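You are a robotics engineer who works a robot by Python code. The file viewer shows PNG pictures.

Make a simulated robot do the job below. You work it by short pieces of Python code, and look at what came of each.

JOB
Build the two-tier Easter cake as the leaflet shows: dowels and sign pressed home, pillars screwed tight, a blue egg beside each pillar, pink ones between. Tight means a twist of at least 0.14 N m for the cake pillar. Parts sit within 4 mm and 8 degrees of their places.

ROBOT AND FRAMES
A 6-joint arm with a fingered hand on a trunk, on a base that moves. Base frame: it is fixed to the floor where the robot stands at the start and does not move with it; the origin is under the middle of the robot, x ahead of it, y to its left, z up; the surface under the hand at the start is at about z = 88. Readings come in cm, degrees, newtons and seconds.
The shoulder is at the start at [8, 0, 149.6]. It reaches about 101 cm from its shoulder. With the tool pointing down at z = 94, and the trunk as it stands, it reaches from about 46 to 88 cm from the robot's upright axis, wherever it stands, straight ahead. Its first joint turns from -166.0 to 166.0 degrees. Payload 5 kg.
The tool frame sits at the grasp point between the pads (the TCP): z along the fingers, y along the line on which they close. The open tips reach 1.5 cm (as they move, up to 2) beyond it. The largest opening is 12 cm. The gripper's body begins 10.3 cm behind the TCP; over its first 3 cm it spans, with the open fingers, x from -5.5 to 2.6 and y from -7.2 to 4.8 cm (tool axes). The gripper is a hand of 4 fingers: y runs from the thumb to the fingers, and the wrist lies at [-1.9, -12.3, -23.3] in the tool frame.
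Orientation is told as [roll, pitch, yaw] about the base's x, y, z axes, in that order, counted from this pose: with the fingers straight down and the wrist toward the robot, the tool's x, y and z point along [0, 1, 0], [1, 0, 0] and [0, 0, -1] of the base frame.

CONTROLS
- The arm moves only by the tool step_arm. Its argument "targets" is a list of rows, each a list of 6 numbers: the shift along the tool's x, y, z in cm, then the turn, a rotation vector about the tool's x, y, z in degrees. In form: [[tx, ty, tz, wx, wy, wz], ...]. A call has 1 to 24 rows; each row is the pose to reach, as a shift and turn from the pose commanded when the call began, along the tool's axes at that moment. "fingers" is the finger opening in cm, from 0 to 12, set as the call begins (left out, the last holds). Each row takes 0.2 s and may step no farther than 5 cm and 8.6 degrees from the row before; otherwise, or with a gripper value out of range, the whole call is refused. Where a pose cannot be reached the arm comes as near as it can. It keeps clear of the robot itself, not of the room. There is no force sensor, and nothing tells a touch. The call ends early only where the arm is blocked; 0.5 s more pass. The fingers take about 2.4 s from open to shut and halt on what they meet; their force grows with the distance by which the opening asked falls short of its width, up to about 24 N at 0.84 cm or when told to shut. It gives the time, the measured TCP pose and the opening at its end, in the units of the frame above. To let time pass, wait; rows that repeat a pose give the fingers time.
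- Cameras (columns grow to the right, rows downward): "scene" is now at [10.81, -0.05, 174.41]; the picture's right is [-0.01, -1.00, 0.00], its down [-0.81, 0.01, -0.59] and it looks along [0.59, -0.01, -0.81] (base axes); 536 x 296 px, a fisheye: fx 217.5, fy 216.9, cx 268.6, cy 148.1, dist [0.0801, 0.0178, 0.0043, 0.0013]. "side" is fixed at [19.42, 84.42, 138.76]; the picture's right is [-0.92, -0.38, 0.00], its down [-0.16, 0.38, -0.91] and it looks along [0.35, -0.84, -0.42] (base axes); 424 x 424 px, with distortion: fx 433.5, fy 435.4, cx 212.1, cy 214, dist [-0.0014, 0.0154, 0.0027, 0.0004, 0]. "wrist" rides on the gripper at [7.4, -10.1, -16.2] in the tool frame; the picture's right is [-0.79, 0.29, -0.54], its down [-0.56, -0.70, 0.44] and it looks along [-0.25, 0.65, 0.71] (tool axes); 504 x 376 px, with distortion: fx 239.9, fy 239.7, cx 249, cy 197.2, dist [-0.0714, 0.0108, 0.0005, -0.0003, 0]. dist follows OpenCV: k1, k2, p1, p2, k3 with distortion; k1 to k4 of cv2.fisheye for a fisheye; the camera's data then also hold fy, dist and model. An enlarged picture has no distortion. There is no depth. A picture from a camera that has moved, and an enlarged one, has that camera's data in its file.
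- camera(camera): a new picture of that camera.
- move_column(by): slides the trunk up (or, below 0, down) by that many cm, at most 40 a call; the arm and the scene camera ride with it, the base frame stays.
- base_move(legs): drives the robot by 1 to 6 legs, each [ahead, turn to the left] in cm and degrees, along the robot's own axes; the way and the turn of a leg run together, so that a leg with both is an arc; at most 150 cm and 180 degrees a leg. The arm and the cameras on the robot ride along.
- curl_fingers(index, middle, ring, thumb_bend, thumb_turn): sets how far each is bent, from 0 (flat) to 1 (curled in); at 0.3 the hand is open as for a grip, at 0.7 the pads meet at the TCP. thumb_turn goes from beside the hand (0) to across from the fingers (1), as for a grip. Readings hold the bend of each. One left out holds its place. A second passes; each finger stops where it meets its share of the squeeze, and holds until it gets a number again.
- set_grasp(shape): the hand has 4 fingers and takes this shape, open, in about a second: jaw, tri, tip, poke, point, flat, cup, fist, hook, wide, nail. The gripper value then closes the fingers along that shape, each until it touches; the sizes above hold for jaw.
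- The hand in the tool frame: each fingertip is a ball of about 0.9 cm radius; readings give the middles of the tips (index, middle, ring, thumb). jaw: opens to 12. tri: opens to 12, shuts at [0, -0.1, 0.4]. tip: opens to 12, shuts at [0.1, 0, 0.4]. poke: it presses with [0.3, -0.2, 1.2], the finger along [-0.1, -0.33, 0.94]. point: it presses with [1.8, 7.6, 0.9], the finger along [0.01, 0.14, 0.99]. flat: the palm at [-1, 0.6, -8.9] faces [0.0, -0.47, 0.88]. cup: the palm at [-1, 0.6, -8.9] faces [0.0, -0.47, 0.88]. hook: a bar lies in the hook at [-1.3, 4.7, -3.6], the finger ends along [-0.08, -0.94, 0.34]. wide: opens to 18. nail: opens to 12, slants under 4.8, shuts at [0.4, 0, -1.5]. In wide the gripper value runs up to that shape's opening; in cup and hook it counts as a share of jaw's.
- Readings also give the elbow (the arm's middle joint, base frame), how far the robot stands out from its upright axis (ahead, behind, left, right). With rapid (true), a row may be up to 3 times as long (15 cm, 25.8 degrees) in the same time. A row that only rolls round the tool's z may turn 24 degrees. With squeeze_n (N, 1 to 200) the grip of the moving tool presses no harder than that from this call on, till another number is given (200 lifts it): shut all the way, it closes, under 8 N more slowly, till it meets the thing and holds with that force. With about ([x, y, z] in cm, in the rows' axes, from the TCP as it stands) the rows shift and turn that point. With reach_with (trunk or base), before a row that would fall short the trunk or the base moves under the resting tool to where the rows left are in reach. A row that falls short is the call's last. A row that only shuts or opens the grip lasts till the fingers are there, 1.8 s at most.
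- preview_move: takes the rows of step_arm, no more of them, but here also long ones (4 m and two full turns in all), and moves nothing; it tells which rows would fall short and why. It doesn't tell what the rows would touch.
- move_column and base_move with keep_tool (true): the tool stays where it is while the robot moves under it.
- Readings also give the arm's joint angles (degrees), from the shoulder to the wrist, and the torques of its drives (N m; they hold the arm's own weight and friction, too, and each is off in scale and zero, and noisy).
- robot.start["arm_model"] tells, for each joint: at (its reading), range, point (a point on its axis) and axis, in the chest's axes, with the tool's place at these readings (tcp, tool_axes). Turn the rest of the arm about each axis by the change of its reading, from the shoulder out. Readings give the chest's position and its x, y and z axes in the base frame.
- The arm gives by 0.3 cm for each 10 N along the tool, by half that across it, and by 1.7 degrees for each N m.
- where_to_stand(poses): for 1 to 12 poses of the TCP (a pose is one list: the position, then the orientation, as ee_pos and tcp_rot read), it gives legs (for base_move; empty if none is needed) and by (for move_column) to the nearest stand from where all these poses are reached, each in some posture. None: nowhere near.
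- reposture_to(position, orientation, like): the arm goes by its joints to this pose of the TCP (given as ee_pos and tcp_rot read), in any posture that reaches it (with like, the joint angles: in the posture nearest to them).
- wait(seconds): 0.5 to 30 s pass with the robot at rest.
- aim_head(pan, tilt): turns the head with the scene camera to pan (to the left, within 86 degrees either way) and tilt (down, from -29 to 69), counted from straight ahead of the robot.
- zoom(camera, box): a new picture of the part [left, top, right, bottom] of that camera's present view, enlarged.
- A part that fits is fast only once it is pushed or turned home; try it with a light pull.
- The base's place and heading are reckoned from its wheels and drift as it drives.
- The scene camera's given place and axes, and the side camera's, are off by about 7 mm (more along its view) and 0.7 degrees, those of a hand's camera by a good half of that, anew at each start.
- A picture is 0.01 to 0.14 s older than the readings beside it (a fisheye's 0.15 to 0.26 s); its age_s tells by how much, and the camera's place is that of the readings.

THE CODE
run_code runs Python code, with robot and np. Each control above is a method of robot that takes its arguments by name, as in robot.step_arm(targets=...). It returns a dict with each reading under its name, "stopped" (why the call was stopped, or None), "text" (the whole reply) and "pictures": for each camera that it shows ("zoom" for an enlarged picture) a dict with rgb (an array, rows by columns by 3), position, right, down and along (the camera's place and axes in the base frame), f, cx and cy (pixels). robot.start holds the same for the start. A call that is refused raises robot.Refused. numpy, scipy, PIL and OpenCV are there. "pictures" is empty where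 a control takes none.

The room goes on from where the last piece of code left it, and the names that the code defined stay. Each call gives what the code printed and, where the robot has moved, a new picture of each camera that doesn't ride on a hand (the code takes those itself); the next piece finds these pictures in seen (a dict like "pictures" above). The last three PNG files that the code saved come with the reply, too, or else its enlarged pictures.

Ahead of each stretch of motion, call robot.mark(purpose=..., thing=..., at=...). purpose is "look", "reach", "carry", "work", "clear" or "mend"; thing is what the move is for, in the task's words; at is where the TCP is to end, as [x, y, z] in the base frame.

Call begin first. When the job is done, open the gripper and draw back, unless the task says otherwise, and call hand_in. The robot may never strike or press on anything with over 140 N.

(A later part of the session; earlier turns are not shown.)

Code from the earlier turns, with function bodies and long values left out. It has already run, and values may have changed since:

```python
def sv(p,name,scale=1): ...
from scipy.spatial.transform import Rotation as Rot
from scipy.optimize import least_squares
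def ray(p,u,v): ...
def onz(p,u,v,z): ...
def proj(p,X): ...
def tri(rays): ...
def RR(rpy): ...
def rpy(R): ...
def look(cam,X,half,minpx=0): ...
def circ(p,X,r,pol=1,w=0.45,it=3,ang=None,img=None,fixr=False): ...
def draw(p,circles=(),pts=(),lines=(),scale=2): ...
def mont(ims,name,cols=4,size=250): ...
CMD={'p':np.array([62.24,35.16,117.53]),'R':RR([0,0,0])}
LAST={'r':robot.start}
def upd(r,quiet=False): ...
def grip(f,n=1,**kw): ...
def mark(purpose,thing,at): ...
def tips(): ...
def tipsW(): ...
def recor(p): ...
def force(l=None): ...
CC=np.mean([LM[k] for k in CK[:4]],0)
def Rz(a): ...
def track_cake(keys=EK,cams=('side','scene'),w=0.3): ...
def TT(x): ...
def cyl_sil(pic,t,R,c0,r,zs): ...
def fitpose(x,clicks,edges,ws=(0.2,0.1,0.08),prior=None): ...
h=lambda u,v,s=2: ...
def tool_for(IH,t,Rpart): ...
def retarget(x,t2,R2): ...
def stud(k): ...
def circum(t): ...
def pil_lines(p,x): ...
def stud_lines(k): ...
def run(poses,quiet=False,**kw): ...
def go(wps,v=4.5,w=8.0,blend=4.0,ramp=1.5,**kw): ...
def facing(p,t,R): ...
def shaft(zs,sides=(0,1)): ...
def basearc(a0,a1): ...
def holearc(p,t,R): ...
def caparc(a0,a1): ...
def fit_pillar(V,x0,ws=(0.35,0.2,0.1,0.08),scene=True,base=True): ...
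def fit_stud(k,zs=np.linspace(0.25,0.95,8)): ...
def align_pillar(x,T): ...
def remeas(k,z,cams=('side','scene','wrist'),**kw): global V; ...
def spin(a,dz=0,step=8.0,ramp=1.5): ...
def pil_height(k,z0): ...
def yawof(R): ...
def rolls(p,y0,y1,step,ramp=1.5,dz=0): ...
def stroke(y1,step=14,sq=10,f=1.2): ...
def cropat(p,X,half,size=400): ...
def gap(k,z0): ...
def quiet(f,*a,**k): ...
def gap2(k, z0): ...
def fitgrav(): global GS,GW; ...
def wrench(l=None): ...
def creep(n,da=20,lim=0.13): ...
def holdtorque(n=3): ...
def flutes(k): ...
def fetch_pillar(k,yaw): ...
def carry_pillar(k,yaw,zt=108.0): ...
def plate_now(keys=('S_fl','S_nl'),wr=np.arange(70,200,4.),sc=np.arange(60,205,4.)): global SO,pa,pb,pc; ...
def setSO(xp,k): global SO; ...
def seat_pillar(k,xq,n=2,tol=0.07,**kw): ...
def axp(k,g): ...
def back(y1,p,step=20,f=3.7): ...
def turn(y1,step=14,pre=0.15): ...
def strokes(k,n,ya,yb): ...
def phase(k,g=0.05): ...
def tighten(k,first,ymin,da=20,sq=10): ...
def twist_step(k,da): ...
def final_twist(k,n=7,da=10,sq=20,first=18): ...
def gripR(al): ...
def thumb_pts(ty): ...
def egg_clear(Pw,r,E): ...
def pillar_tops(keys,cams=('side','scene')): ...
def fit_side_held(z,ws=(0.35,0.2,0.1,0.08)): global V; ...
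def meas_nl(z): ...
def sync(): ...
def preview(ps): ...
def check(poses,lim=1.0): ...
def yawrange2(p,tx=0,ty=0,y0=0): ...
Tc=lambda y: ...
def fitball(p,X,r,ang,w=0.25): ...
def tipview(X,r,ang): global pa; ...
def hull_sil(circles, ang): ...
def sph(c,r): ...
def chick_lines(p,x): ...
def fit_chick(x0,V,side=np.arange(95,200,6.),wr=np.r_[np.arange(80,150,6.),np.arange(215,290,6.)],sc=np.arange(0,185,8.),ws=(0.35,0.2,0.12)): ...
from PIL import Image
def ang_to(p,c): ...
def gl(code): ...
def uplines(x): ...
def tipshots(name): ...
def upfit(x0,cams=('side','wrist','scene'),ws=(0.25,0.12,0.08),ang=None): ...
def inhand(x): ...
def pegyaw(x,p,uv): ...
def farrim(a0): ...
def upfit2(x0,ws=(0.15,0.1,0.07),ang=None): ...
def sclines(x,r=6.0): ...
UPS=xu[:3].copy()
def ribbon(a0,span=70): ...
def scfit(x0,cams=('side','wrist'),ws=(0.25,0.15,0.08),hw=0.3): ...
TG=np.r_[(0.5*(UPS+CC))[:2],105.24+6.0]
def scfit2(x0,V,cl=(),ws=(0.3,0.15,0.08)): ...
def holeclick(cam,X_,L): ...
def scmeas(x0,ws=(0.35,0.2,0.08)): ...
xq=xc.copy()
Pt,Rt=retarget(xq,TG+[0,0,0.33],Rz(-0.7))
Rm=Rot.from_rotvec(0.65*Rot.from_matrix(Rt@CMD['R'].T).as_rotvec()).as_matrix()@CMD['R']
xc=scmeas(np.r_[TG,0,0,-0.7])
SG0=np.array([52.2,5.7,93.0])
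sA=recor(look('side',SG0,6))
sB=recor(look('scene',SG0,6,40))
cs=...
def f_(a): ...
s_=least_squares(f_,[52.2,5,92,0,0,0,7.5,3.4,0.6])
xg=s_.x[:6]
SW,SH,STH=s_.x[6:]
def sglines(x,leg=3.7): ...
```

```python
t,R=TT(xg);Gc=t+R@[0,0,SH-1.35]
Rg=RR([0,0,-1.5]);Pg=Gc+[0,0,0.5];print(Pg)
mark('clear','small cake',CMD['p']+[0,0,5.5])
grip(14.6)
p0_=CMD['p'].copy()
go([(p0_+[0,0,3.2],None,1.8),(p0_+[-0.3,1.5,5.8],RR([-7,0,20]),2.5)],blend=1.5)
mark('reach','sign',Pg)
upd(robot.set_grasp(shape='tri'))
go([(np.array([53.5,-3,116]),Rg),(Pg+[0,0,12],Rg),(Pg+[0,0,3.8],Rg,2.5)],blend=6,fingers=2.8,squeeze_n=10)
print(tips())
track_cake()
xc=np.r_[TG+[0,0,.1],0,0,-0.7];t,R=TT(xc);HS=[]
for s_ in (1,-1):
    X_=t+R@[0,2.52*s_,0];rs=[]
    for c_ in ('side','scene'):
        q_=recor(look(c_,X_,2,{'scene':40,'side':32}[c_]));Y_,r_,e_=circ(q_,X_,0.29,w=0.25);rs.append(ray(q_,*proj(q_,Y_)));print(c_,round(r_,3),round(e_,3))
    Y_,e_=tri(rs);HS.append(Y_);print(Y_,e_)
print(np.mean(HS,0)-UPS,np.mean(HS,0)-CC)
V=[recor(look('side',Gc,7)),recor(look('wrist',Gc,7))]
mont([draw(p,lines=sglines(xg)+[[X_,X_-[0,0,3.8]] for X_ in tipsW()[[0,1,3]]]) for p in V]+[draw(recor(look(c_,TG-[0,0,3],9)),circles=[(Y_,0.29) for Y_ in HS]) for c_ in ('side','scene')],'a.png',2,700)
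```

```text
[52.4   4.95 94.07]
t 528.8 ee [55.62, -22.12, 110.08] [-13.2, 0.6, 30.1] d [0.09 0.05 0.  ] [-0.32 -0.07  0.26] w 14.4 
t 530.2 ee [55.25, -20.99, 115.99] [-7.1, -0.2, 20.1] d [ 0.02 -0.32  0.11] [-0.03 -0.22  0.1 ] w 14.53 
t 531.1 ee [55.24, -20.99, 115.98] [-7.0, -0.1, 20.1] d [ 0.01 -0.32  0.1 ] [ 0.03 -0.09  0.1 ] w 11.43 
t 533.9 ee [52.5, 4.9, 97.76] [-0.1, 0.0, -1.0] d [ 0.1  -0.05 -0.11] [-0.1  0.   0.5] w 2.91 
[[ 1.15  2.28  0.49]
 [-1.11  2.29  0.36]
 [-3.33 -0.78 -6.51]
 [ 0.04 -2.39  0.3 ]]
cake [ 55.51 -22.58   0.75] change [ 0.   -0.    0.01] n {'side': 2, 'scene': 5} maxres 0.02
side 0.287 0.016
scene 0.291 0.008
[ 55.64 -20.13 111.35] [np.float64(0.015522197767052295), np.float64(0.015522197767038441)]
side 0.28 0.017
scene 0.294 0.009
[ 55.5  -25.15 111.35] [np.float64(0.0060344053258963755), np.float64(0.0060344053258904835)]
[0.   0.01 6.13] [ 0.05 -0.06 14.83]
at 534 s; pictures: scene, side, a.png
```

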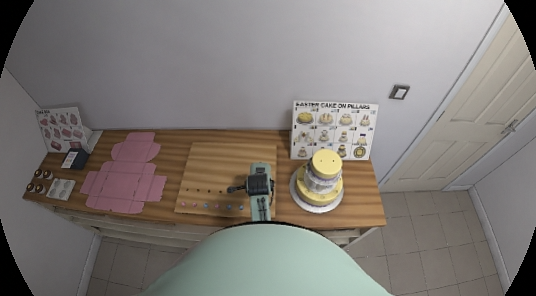

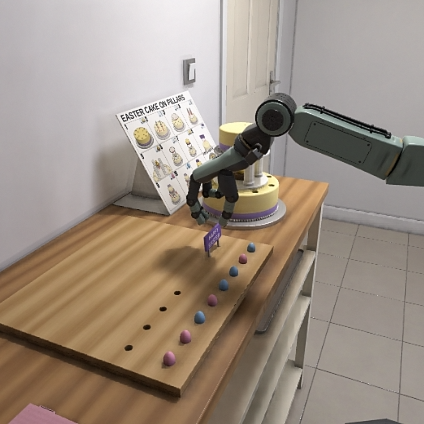

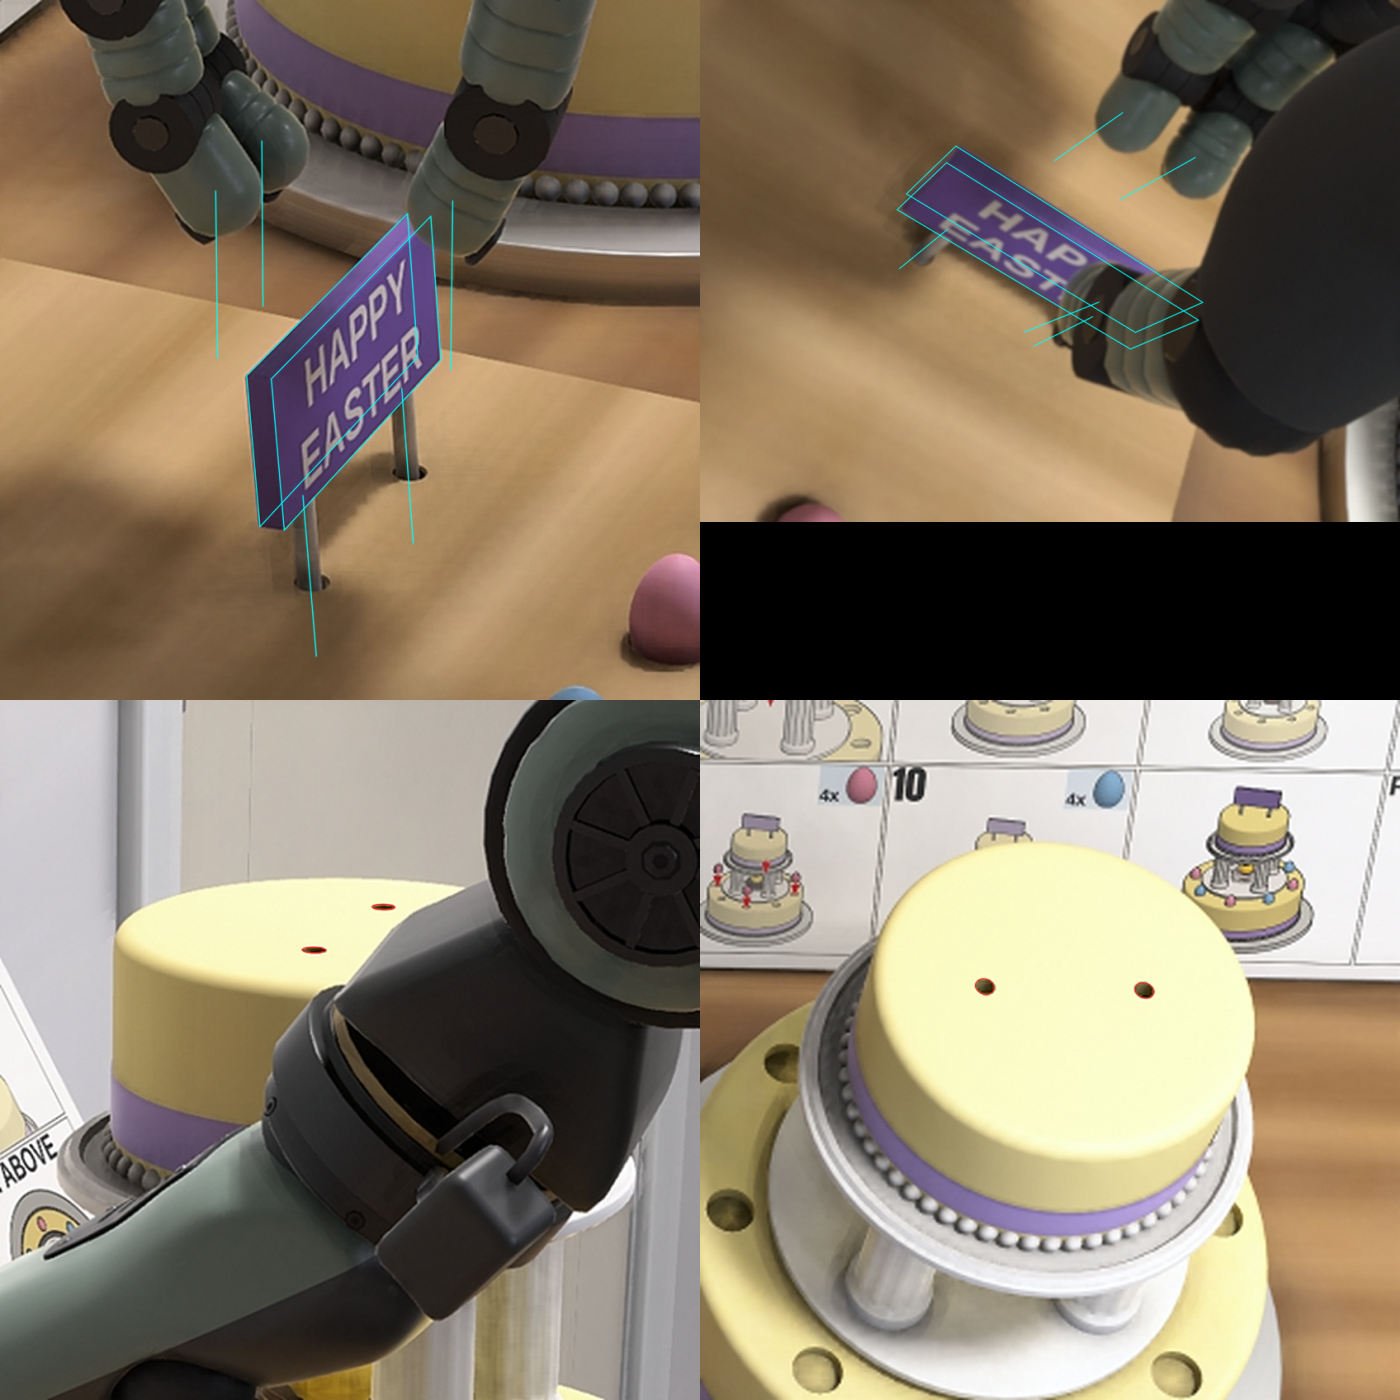

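```python
HM=np.mean(HS,0);HY=np.degrees(np.arctan2(*(HS[0]-HS[1])[1::-1]))-90;print(HM,HY)
go([(Pg+[-0.03,0.03,0],Rg,1.5)])
grip(0,squeeze_n=10)
print(tips(),LAST['r']['gripper_width'])
def sgedges(kind):
    def fn(p,t,R):
        c_=R.T@(p['position']-t);Ls=[];Ns=[];u=np.linspace(0.1,0.9,9)
        corners=np.array([[a*STH/2,b*SW/2,c*SH] for a in (1,-1) for b in (1,-1) for c in (0,1)])
        for i in range(8):
            for j in range(i):
                d=corners[i]-corners[j]
                if (np.abs(d)>1e-6).sum()!=1 or abs(d[0])>1e-6: continue
                m=(corners[i]+corners[j])/2;n=np.cross(d,m-c_);n/=np.linalg.norm(n);s=(corners-m)@n
                if s.max()>1e-6 and s.min()<-1e-6: continue
                if s.max()>1e-6: n=-n
                for k in u:
                    L=corners[j]+k*d
                    if kind(L): Ls.append(L);Ns.append(n)
        return np.array(Ls),np.array(Ns)
    return fn
def sglegs(zs,ss=(1,-1)):
    def fn(p,t,R):
        o=[cyl_sil(p,t,R,(0,2.51*s),0.25,zs) for s in ss];return np.vstack([a[0] for a in o]),np.vstack([a[1] for a in o])
    return fn
t,R=TT(xg);IHs=((t-CMD['p'])@CMD['R'],CMD['R'].T@R)
Ph,Rh=tool_for(IHs,HM+[0,0,3.6+1.0],Rz(HY));print(Ph,rpy(Rh))
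mark('carry','sign',Ph-[0,0,2.5])
p0_=CMD['p'].copy()
go([(p0_+[0.2,0,3.2],None,1.2),(np.array([53,2,112]),Rh),(np.array([54.3,-9,Ph[2]+1.3]),Rh),(Ph+[0,0,0.7],Rh,3.0),(Ph,Rh,1.5)],blend=5)
print(tips(),LAST['r']['gripper_width'])
track_cake(cams=('side','scene','wrist'))
x0=np.r_[HM+[0,0,4.6],0,0,HY]
V=[recor(look(c_,HM+[0,0,3.5],6.5)) for c_ in ('side','wrist','scene')]
mont([draw(p,lines=sglines(x0,3.6),circles=[(Y_,0.29) for Y_ in HS]) for p in V],'a.png',3,660)
sv(V[0],'b.png',2.5)
```

```text
[ 55.57 -22.64 111.35] -1.581425967089558
t 535.3 ee [52.26, 4.84, 94.02] [-0.1, 0.0, -1.0] d [-0.11 -0.14 -0.05] [-0.1  0.   0.5] w 2.91 
t 537.2 ee [52.26, 4.84, 94.03] [-0.1, 0.0, -1.0] d [-0.11 -0.14 -0.04] [-0.1  0.   0.5] w 0.37 
[[ 1.07  0.83  0.4 ]
 [-1.06  0.82  0.53]
 [-3.32 -0.81 -7.17]
 [ 0.05 -1.29  0.29]] 0.37
[ 55.5  -22.61 118.43] [-0.14 -4.59 -1.65]
t 540.7 ee [55.55, -22.58, 118.52] [-0.5, -4.7, -1.5] d [0.05 0.03 0.09] [-0.36 -0.1   0.12] w 0.37 
[[ 1.07  0.83  0.4 ]
 [-0.99  0.65  0.38]
 [-3.46 -0.48 -7.82]
 [ 0.16 -1.17  0.32]] 0.37
cake [ 55.51 -22.58   0.65] change [-0.   0.  -0.1] n {'side': 4, 'scene': 4, 'wrist': 4} maxres 0.014
at 541 s; pictures: scene, side, a.png, b.png
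```

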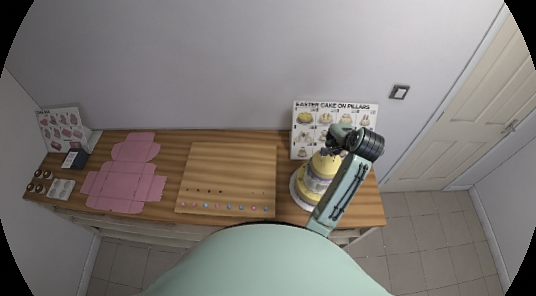

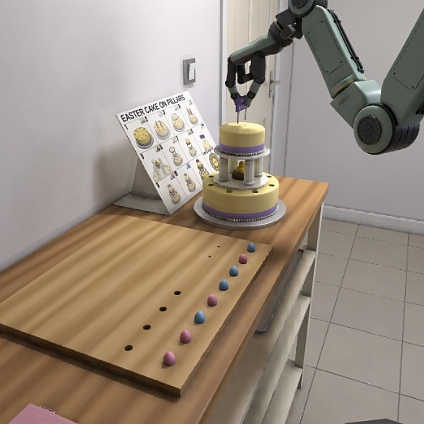

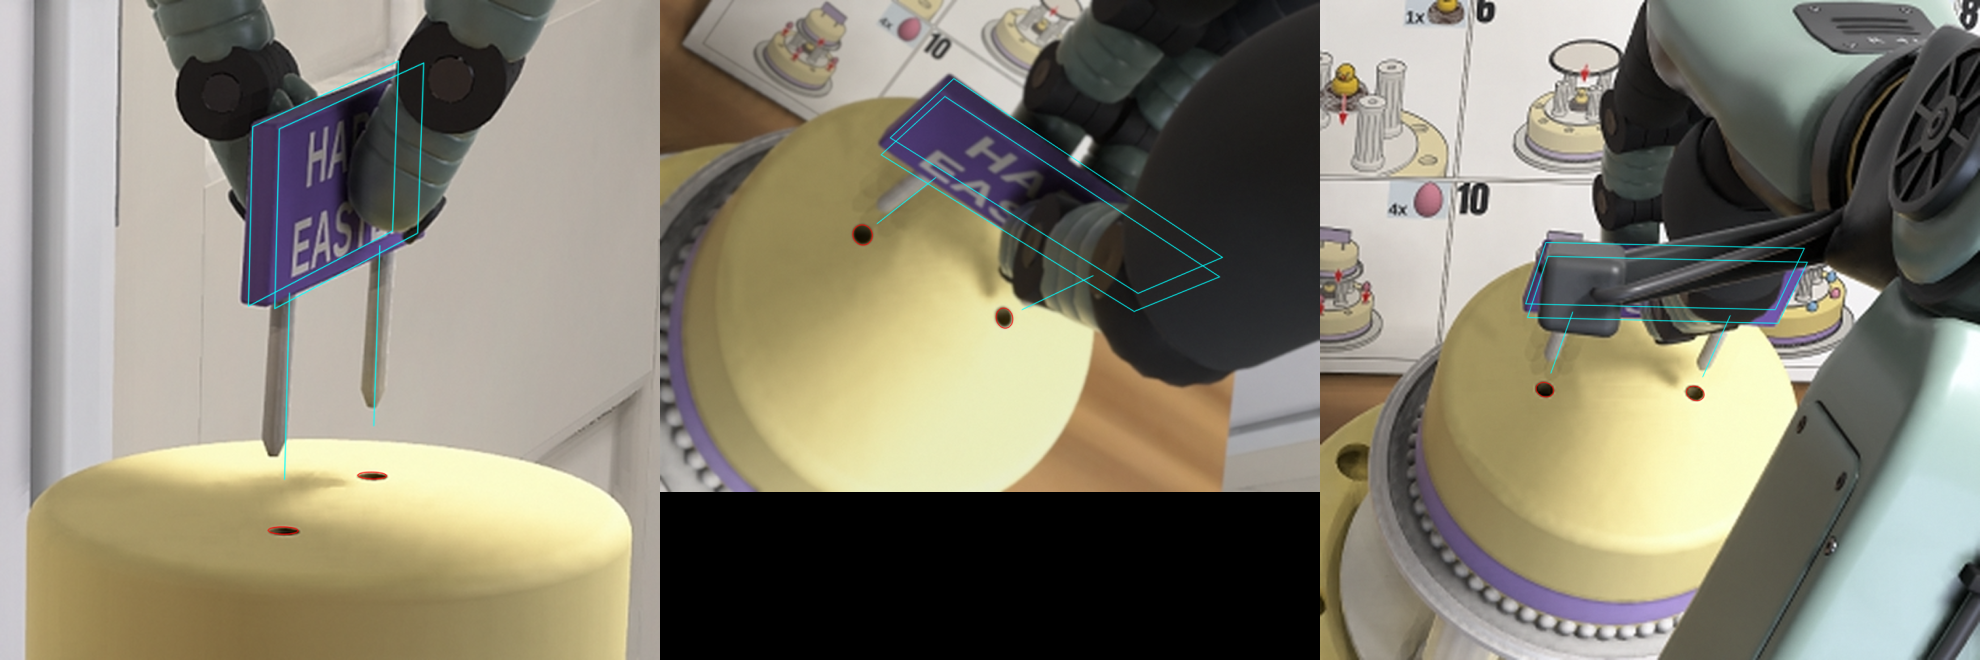

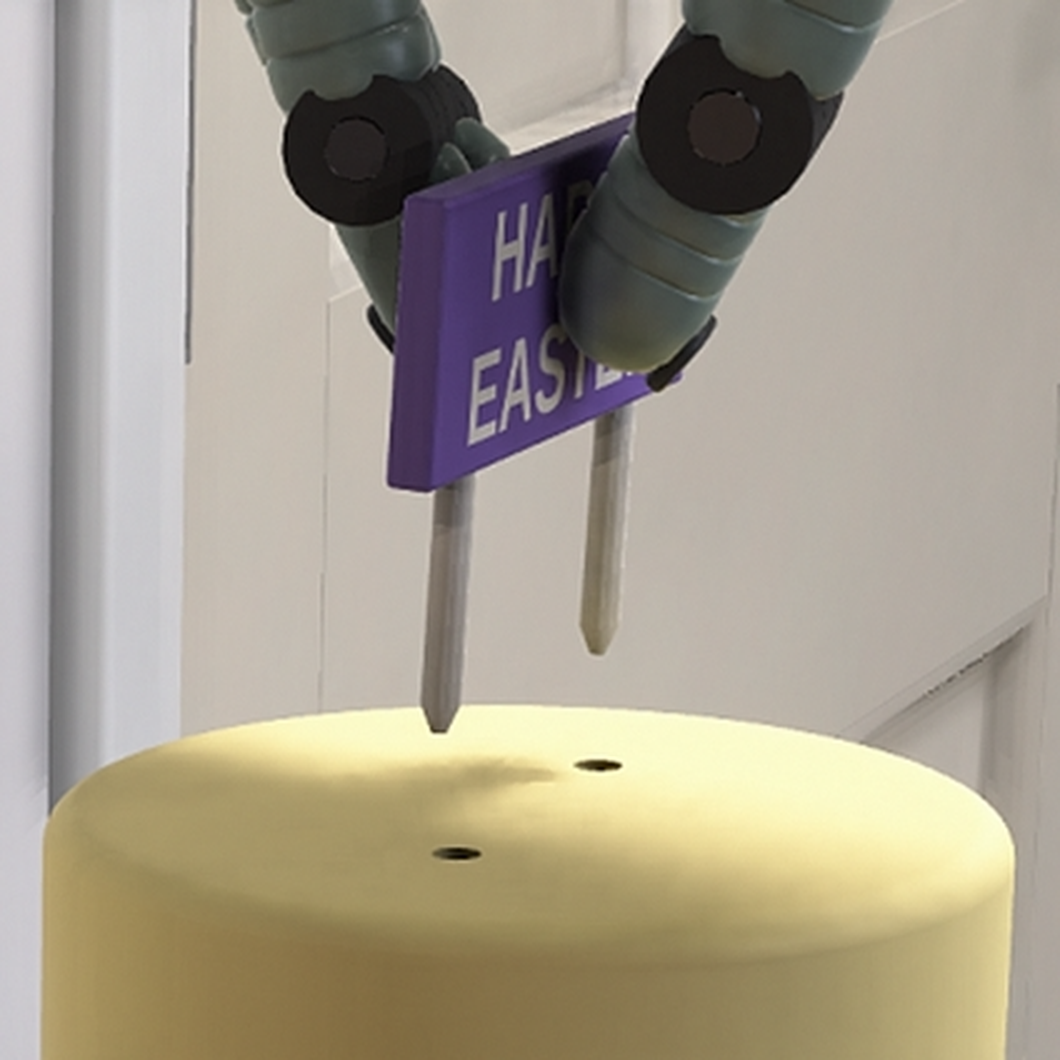

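```python
LEG=[3.2]
def holes_now():
    out=[]
    for X_ in HS:
        rs=[]
        for c_ in ('side','scene','wrist'):
            q_=recor(look(c_,X_,2,{'scene':40,'side':32,'wrist':30}[c_]));Y_,r_,e_=circ(q_,X_,0.29,w=0.2)
            if e_<0.02 and abs(r_-0.29)<0.03: rs.append(ray(q_,*proj(q_,Y_)))
        if len(rs)>1: Y_,e_=tri(rs);out.append(Y_);print('hole',Y_-X_,np.round(e_,3))
        else: out.append(X_)
    return out
def sgfit(x0,cl=(),ws=(0.22,0.12,0.07),zs=None):
    t,R=TT(x0);V=[recor(look(c_,t-[0,0,1],5.5,m_)) for c_,m_ in (('side',30),('wrist',30),('scene',35))]
    zs=np.arange(-2.7,-0.9,0.15) if zs is None else zs
    ed=[(V[0],sglegs(zs)),(V[0],sgedges(lambda L:(L[1]>3.9) or (L[2]<0.01 and L[1]>2.9) or (L[2]<0.01 and -1<L[1]<1.8) or (L[2]>3 and -2<L[1]<1))),(V[1],sgedges(lambda L:L[1]>2.2)),(V[1],sglegs(zs[zs<-1.4],(1,))),(V[2],sglegs(zs[zs<-1.6]))]
    x=fitpose(x0,list(cl),ed,ws=ws,prior=(x0,np.array([1,1,1,3,3,3])))
    t,R=TT(x);print('tips',[t+R@[0,2.51*s,-LEG[0]]-X_ for s,X_ in zip((1,-1),HS)])
    mont([draw(p,lines=sglines(x,LEG[0]),circles=[(Y_,0.29) for Y_ in HS]) for p in V],'a.png',3,660)
    return x,V
HS2=holes_now()
cl=[(V[0],np.array([0,2.51,-3.2]),h(438,731,2.5)),(V[0],np.array([0,-2.51,-3.2]),h(597,653,2.5))]
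xa,V2=sgfit(x0+[0.1,0.1,0.05,0,0,-2],cl)
```

```text
hole [-0.   -0.01 -0.  ] [0.02 0.01 0.01]
hole [0.01 0.02 0.  ] [0.01 0.01 0.01]
pose [ 55.53 -22.45 116.     0.23  -2.23  -3.76] click [-0.    0.03 -0.01 -0.01] edges [(52, np.float64(0.021), np.float64(0.021)), (18, np.float64(0.008), np.float64(0.015)), (13, np.float64(-0.011), np.float64(0.014)), (16, np.float64(0.026), np.float64(0.032)), (32, np.float64(0.013), np.float64(0.02))]
tips [array([0.18, 0.2 , 1.46]), array([-0.01,  0.21,  1.44])]
at 541 s; pictures: a.png
```

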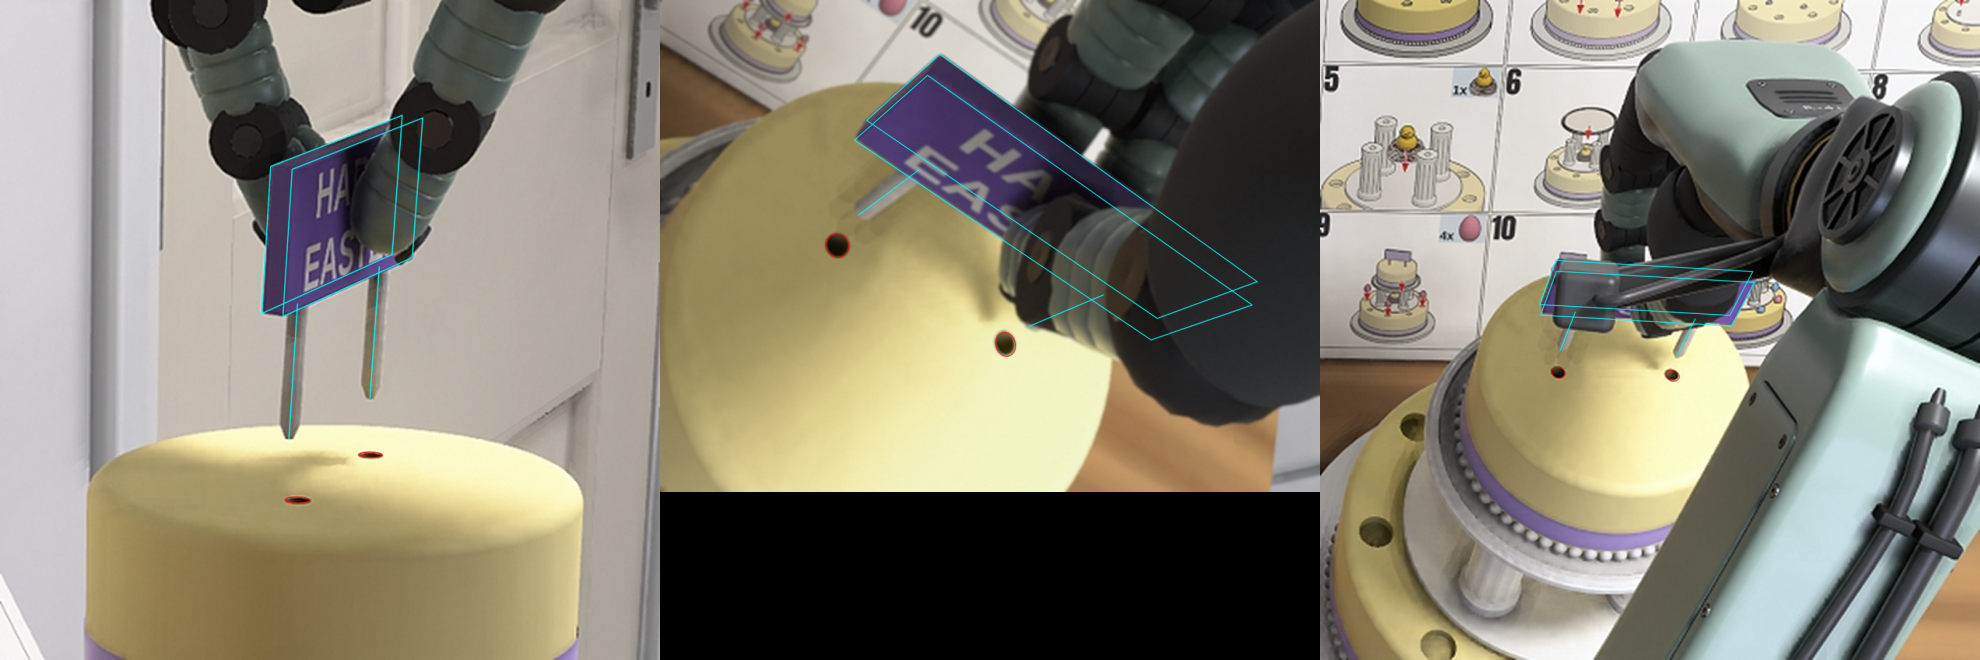

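```python
HS=HS2;HM=np.mean(HS,0);HY=np.degrees(np.arctan2(*(HS[0]-HS[1])[1::-1]))-90
X_=HM+[0,0,3.2+0.35]
Pt,Rt=retarget(xa,X_,Rz(HY));print(Pt-CMD['p'],rpy(Rt))
go([(Pt+[0,0,0.35],Rt,0.5),(Pt,Rt,0.4)],blend=0.2,w=2)
track_cake(cams=('side','scene','wrist'))
xb,V2=sgfit(np.r_[X_,0,0,HY])
pz_=recor(look('side',HM+[0,0,1],2,18));sv(draw(pz_,lines=[[Y_,Y_+[0,0,3]] for Y_ in HS],scale=2.5),'b.png')
pw_=recor(look('wrist',HS[0]+[0,0,0.6],2,30));ps_=recor(look('scene',HM+[0,0,0.6],2,18))
mont([draw(p,lines=[[Y_,Y_+[0,0,3]] for Y_ in HS]) for p in (pw_,ps_)],'c.png',2,800)
```

```text
[ 0.14 -0.18 -1.1 ] [-0.36 -2.36  0.62]
t 541.7 ee [55.57, -22.91, 117.44] [-0.5, -2.8, 0.7] d [-0.07 -0.12  0.11] [-0.13 -0.45  0.07] w 0.37 
cake [ 55.51 -22.57   0.69] change [0.   0.   0.04] n {'side': 4, 'scene': 3, 'wrist': 4} maxres 0.017
pose [ 55.6  -22.66 115.01   0.5    0.14  -1.32] click [] edges [(52, np.float64(0.021), np.float64(0.021)), (18, np.float64(-0.003), np.float64(0.006)), (13, np.float64(0.001), np.float64(0.005)), (18, np.float64(0.002), np.float64(0.007)), (28, np.float64(0.005), np.float64(0.018))]
tips [array([0.02, 0.01, 0.48]), array([ 0.03, -0.01,  0.43])]
at 542 s; pictures: scene, side, a.png, b.png, c.png
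```

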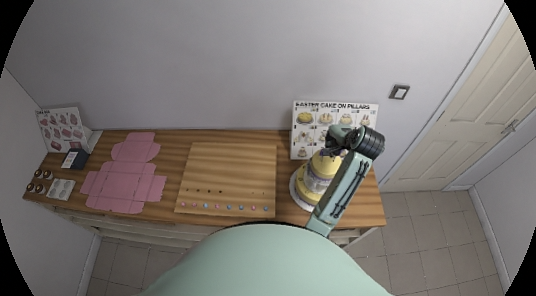

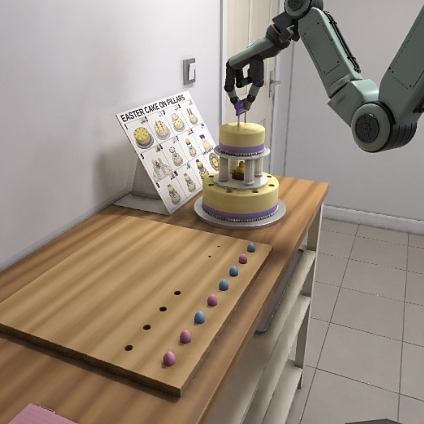

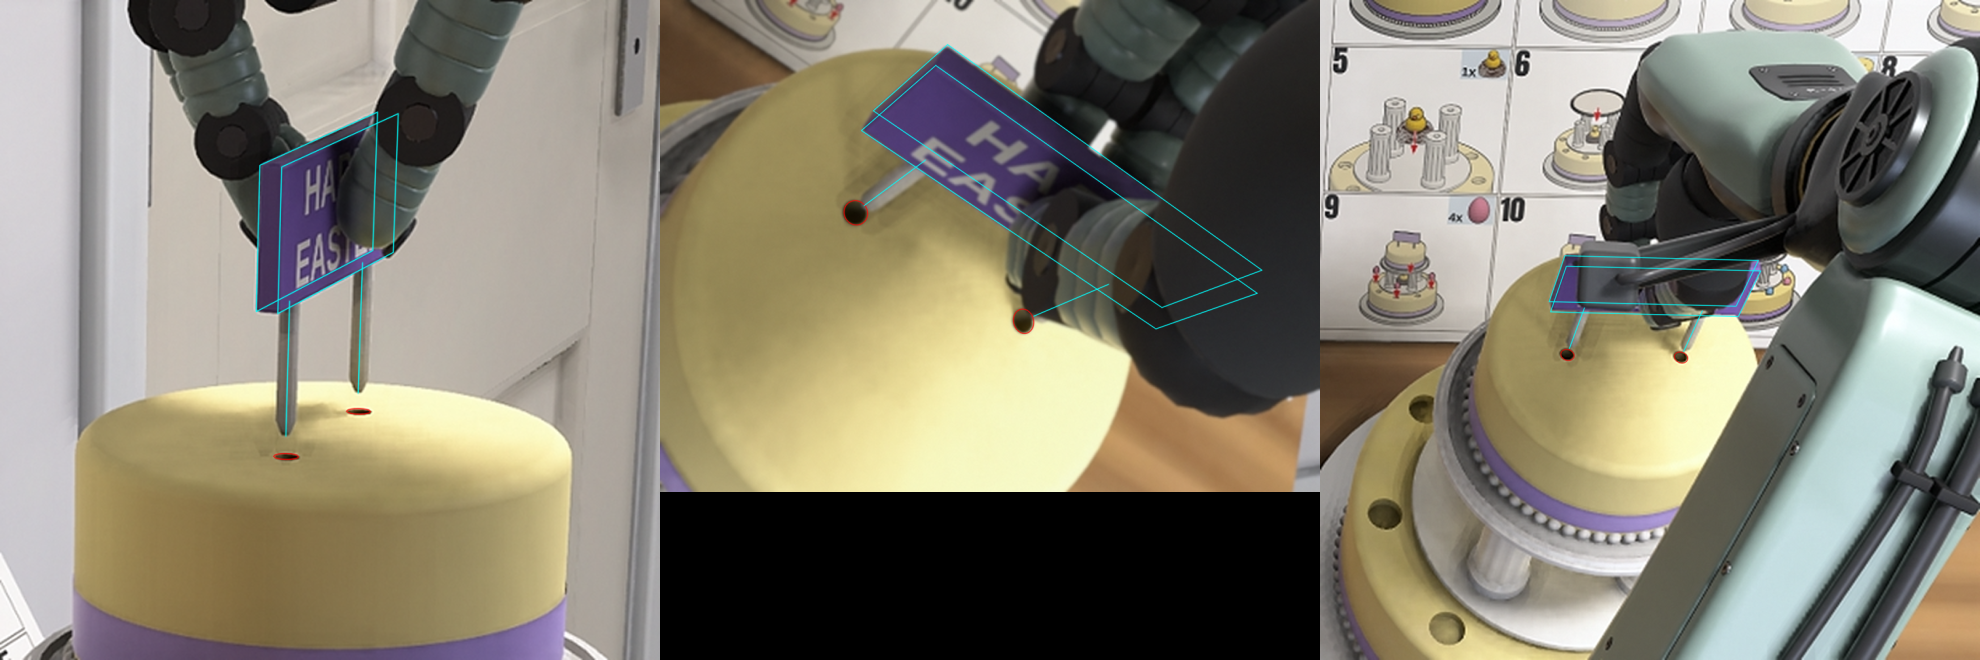

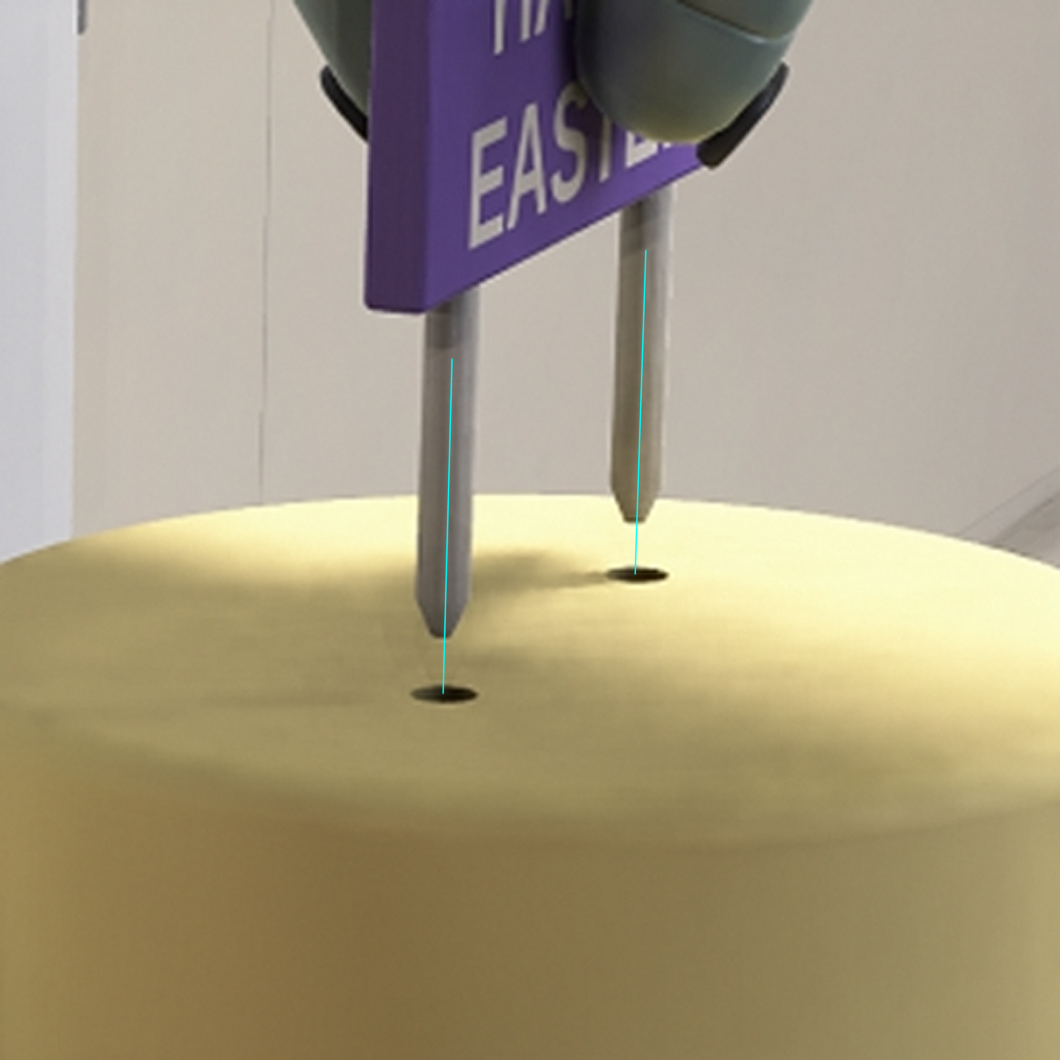

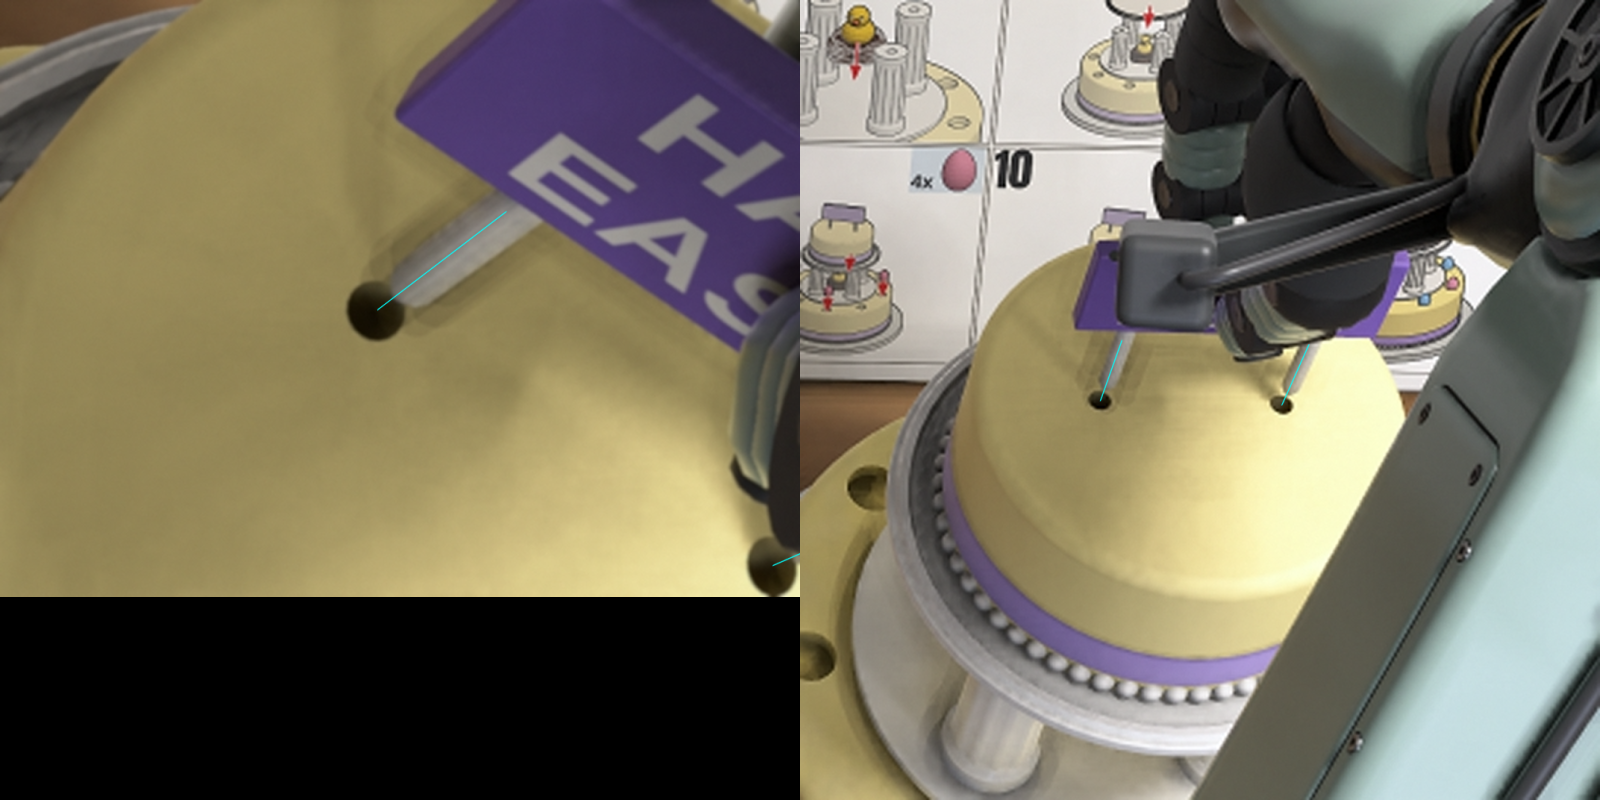

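```python
mark('work','sign',CMD['p']-[0,0,2.5])
f0=force()[0];z0=CMD['p'][2]
go([(CMD['p']+[0,0.02,-1.6],None,0.45)],squeeze_n=18)
print(force()[0]-f0,tips())
def sgdepth(x0):
    t,R=TT(x0);V=[recor(look(c_,t-[0,0,0],5.5,m_)) for c_,m_ in (('side',30),('wrist',30),('scene',35))]
    ed=[(V[0],sgedges(lambda L:(L[1]>3.9) or (L[2]<0.01 and L[1]>2.9) or (L[2]<0.01 and -1<L[1]<1.8) or (L[2]>3 and 1<L[1]))),(V[1],sgedges(lambda L:L[1]>2.2)),(V[0],sglegs(np.arange(-1.0,-0.5,0.1)))]
    x=fitpose(x0,[],ed,ws=(0.3,0.15,0.07),prior=(x0,np.array([.1,.1,1,3,3,1])))
    t,R=TT(x);print('legs in',[round(float(X_[2]-(t+R@[0,2.51*s,-3.2])[2]),2) for s,X_ in zip((1,-1),HS)])
    mont([draw(p,lines=sglines(x,LEG[0]),circles=[(Y_,0.29) for Y_ in HS]) for p in V],'a.png',3,660)
    return x
xc=sgdepth(xb-[0,0,1.55,0,0,0])
sv(look('side',HM+[0,0,2],2,20),'b.png',2.5)
im=Image.open('leaf.png');print(im.size);im.save('c.png')
```

```text
t 543.2 ee [55.69, -22.85, 115.84] [-0.5, -2.8, 0.7] d [ 0.05 -0.08  0.11] [-0.13 -0.45  0.07] w 0.24 
[-0.37  0.17  1.03] [[ 1.24  0.77  0.37]
 [-1.23  0.65  0.38]
 [-3.46 -0.48 -7.82]
 [ 0.16 -1.17  0.32]]
pose [ 55.58 -22.75 113.37   0.22   2.    -2.  ] click [] edges [(17, np.float64(-0.006), np.float64(0.011)), (13, np.float64(0.002), np.float64(0.004)), (15, np.float64(0.011), np.float64(0.011))]
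legs in [1.17, 1.18]
(1072, 1072)
at 543 s; pictures: scene, side, a.png, b.png, c.png
```

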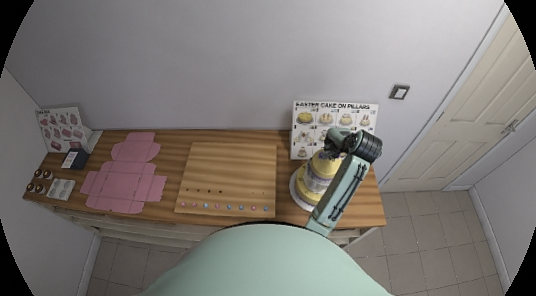

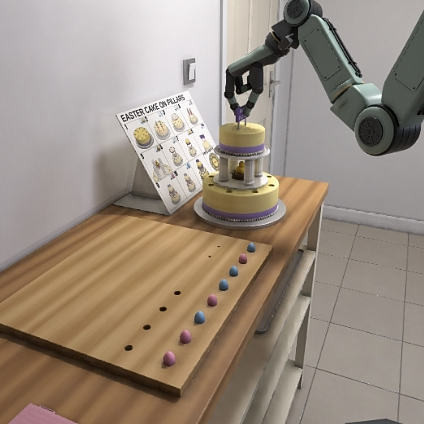

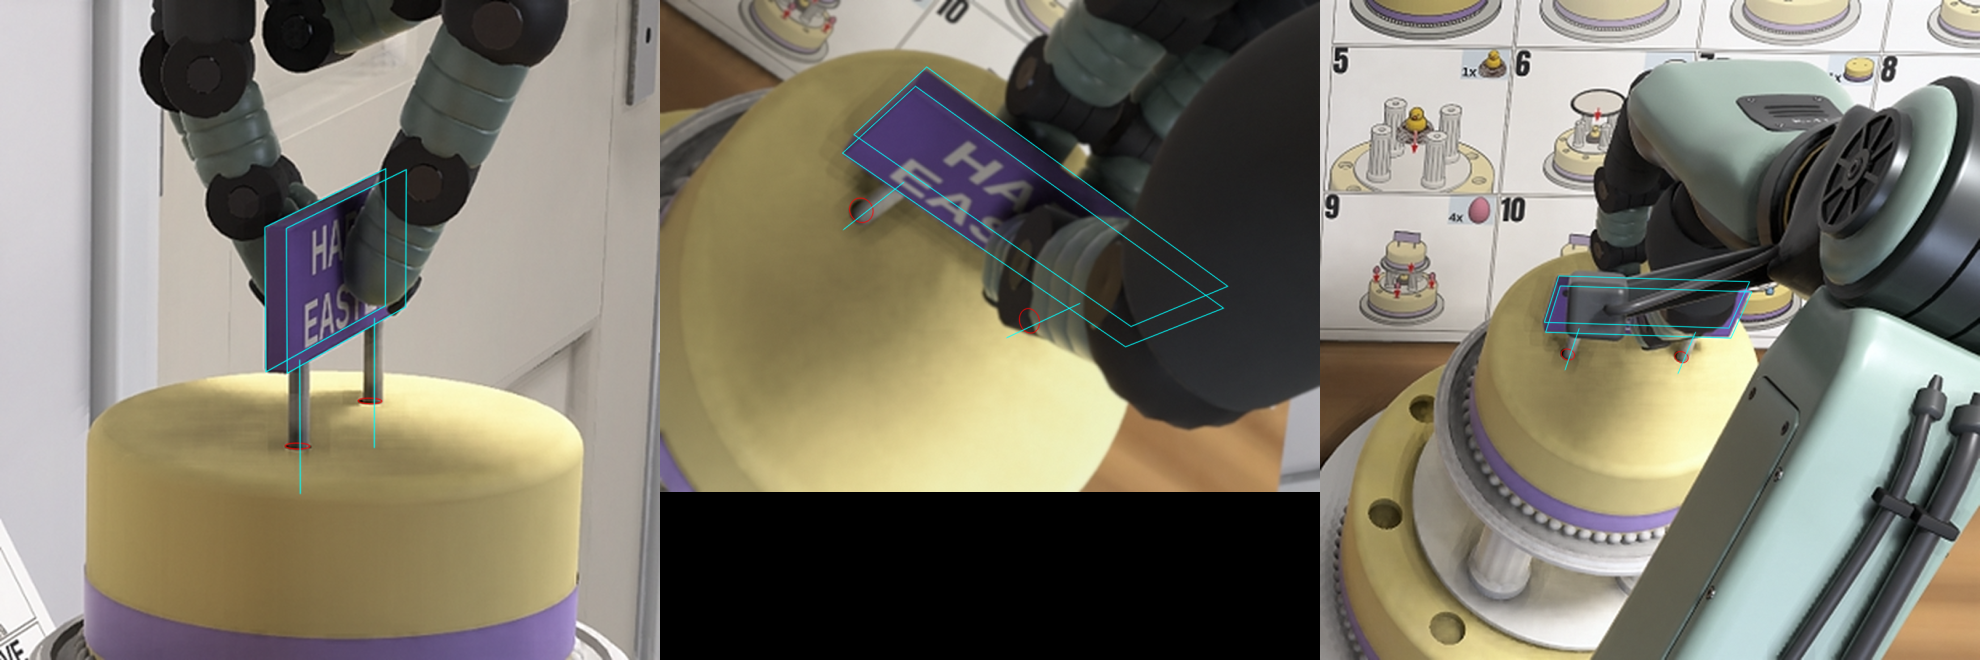

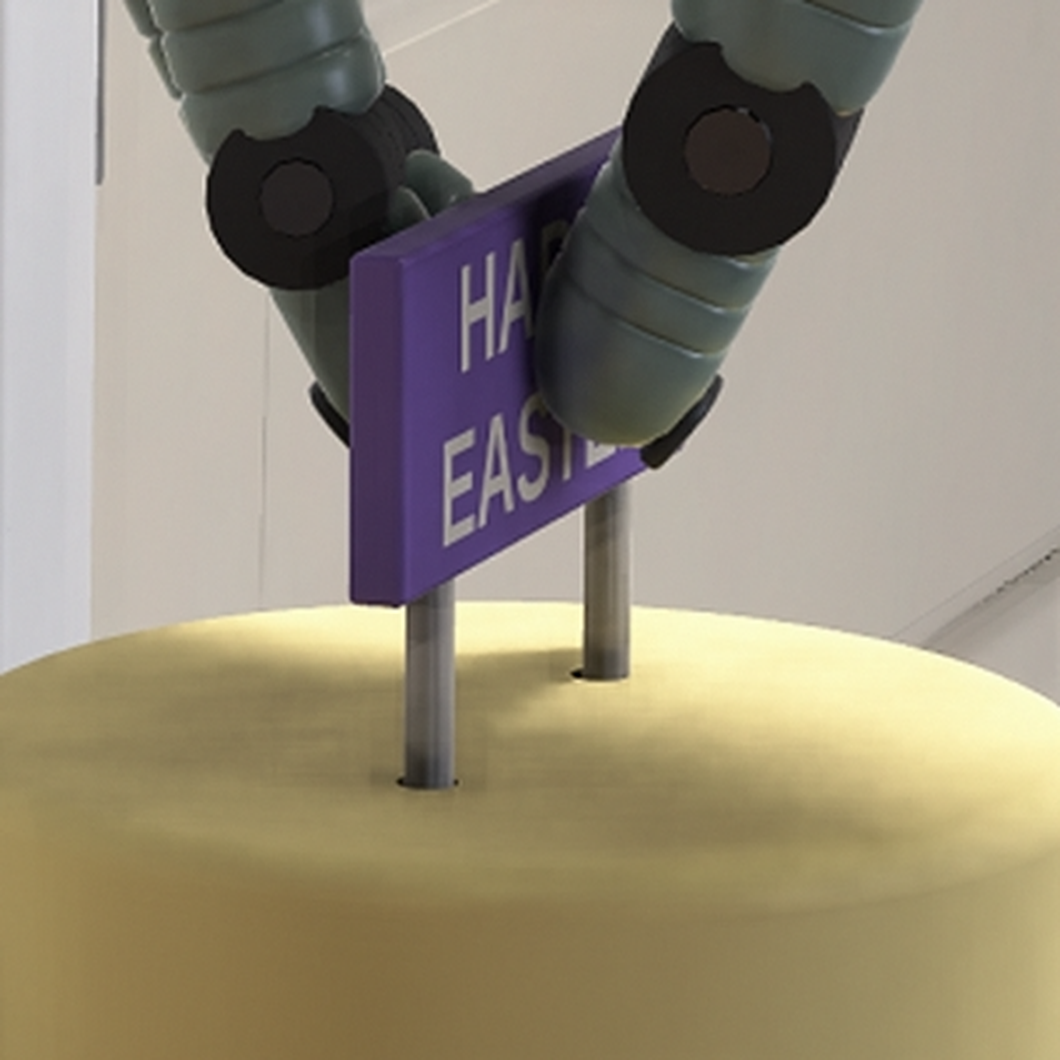

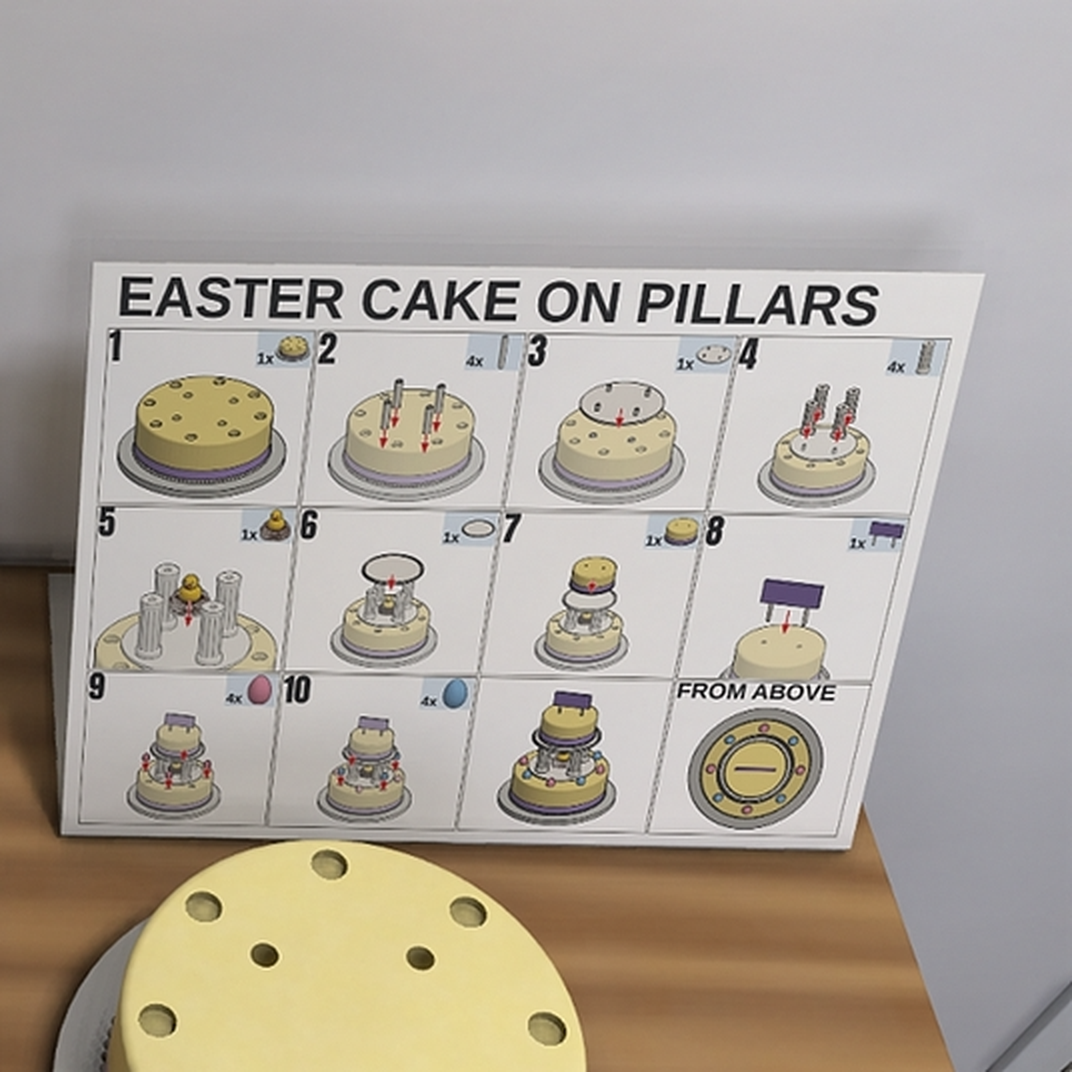

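```python
for i_ in range(5):
    run([(CMD['p']+([-0.06,0.07,-0.45] if i_==0 else [0,0,-0.4]),CMD['R'])],quiet=True)
    F_=force()[0]-f0;print(round(z0-CMD['p'][2],2),F_,np.array(LAST['r']['ee_pos'])-CMD['p'],tips()[[0,1,3]].ravel())
    xc=quiet(sgdepth,xc-[0,0,0.2,0,0,0]);print(xc)
    if F_[2]>13 or np.linalg.norm(F_[:2])>6: break
sv(look('side',HM+[0,0,2],2,20),'b.png',2.5)
```

```text
2.05 [-0.89  0.03  8.49] [ 0.07 -0.04  0.4 ] [ 1.24  0.77  0.37 -1.23  0.65  0.38  0.16 -1.17  0.32]
legs in [1.25, 1.29]
[ 55.65 -22.82 113.28   0.49   1.03  -2.12]
2.45 [-1.58  0.12 17.17] [ 0.06 -0.04  0.75] [ 1.24  0.77  0.37 -1.23  0.65  0.38  0.16 -1.17  0.32]
legs in [1.25, 1.31]
[ 55.65 -22.84 113.27   0.68   0.88  -1.91]
at 544 s; pictures: scene, side, a.png, b.png
```

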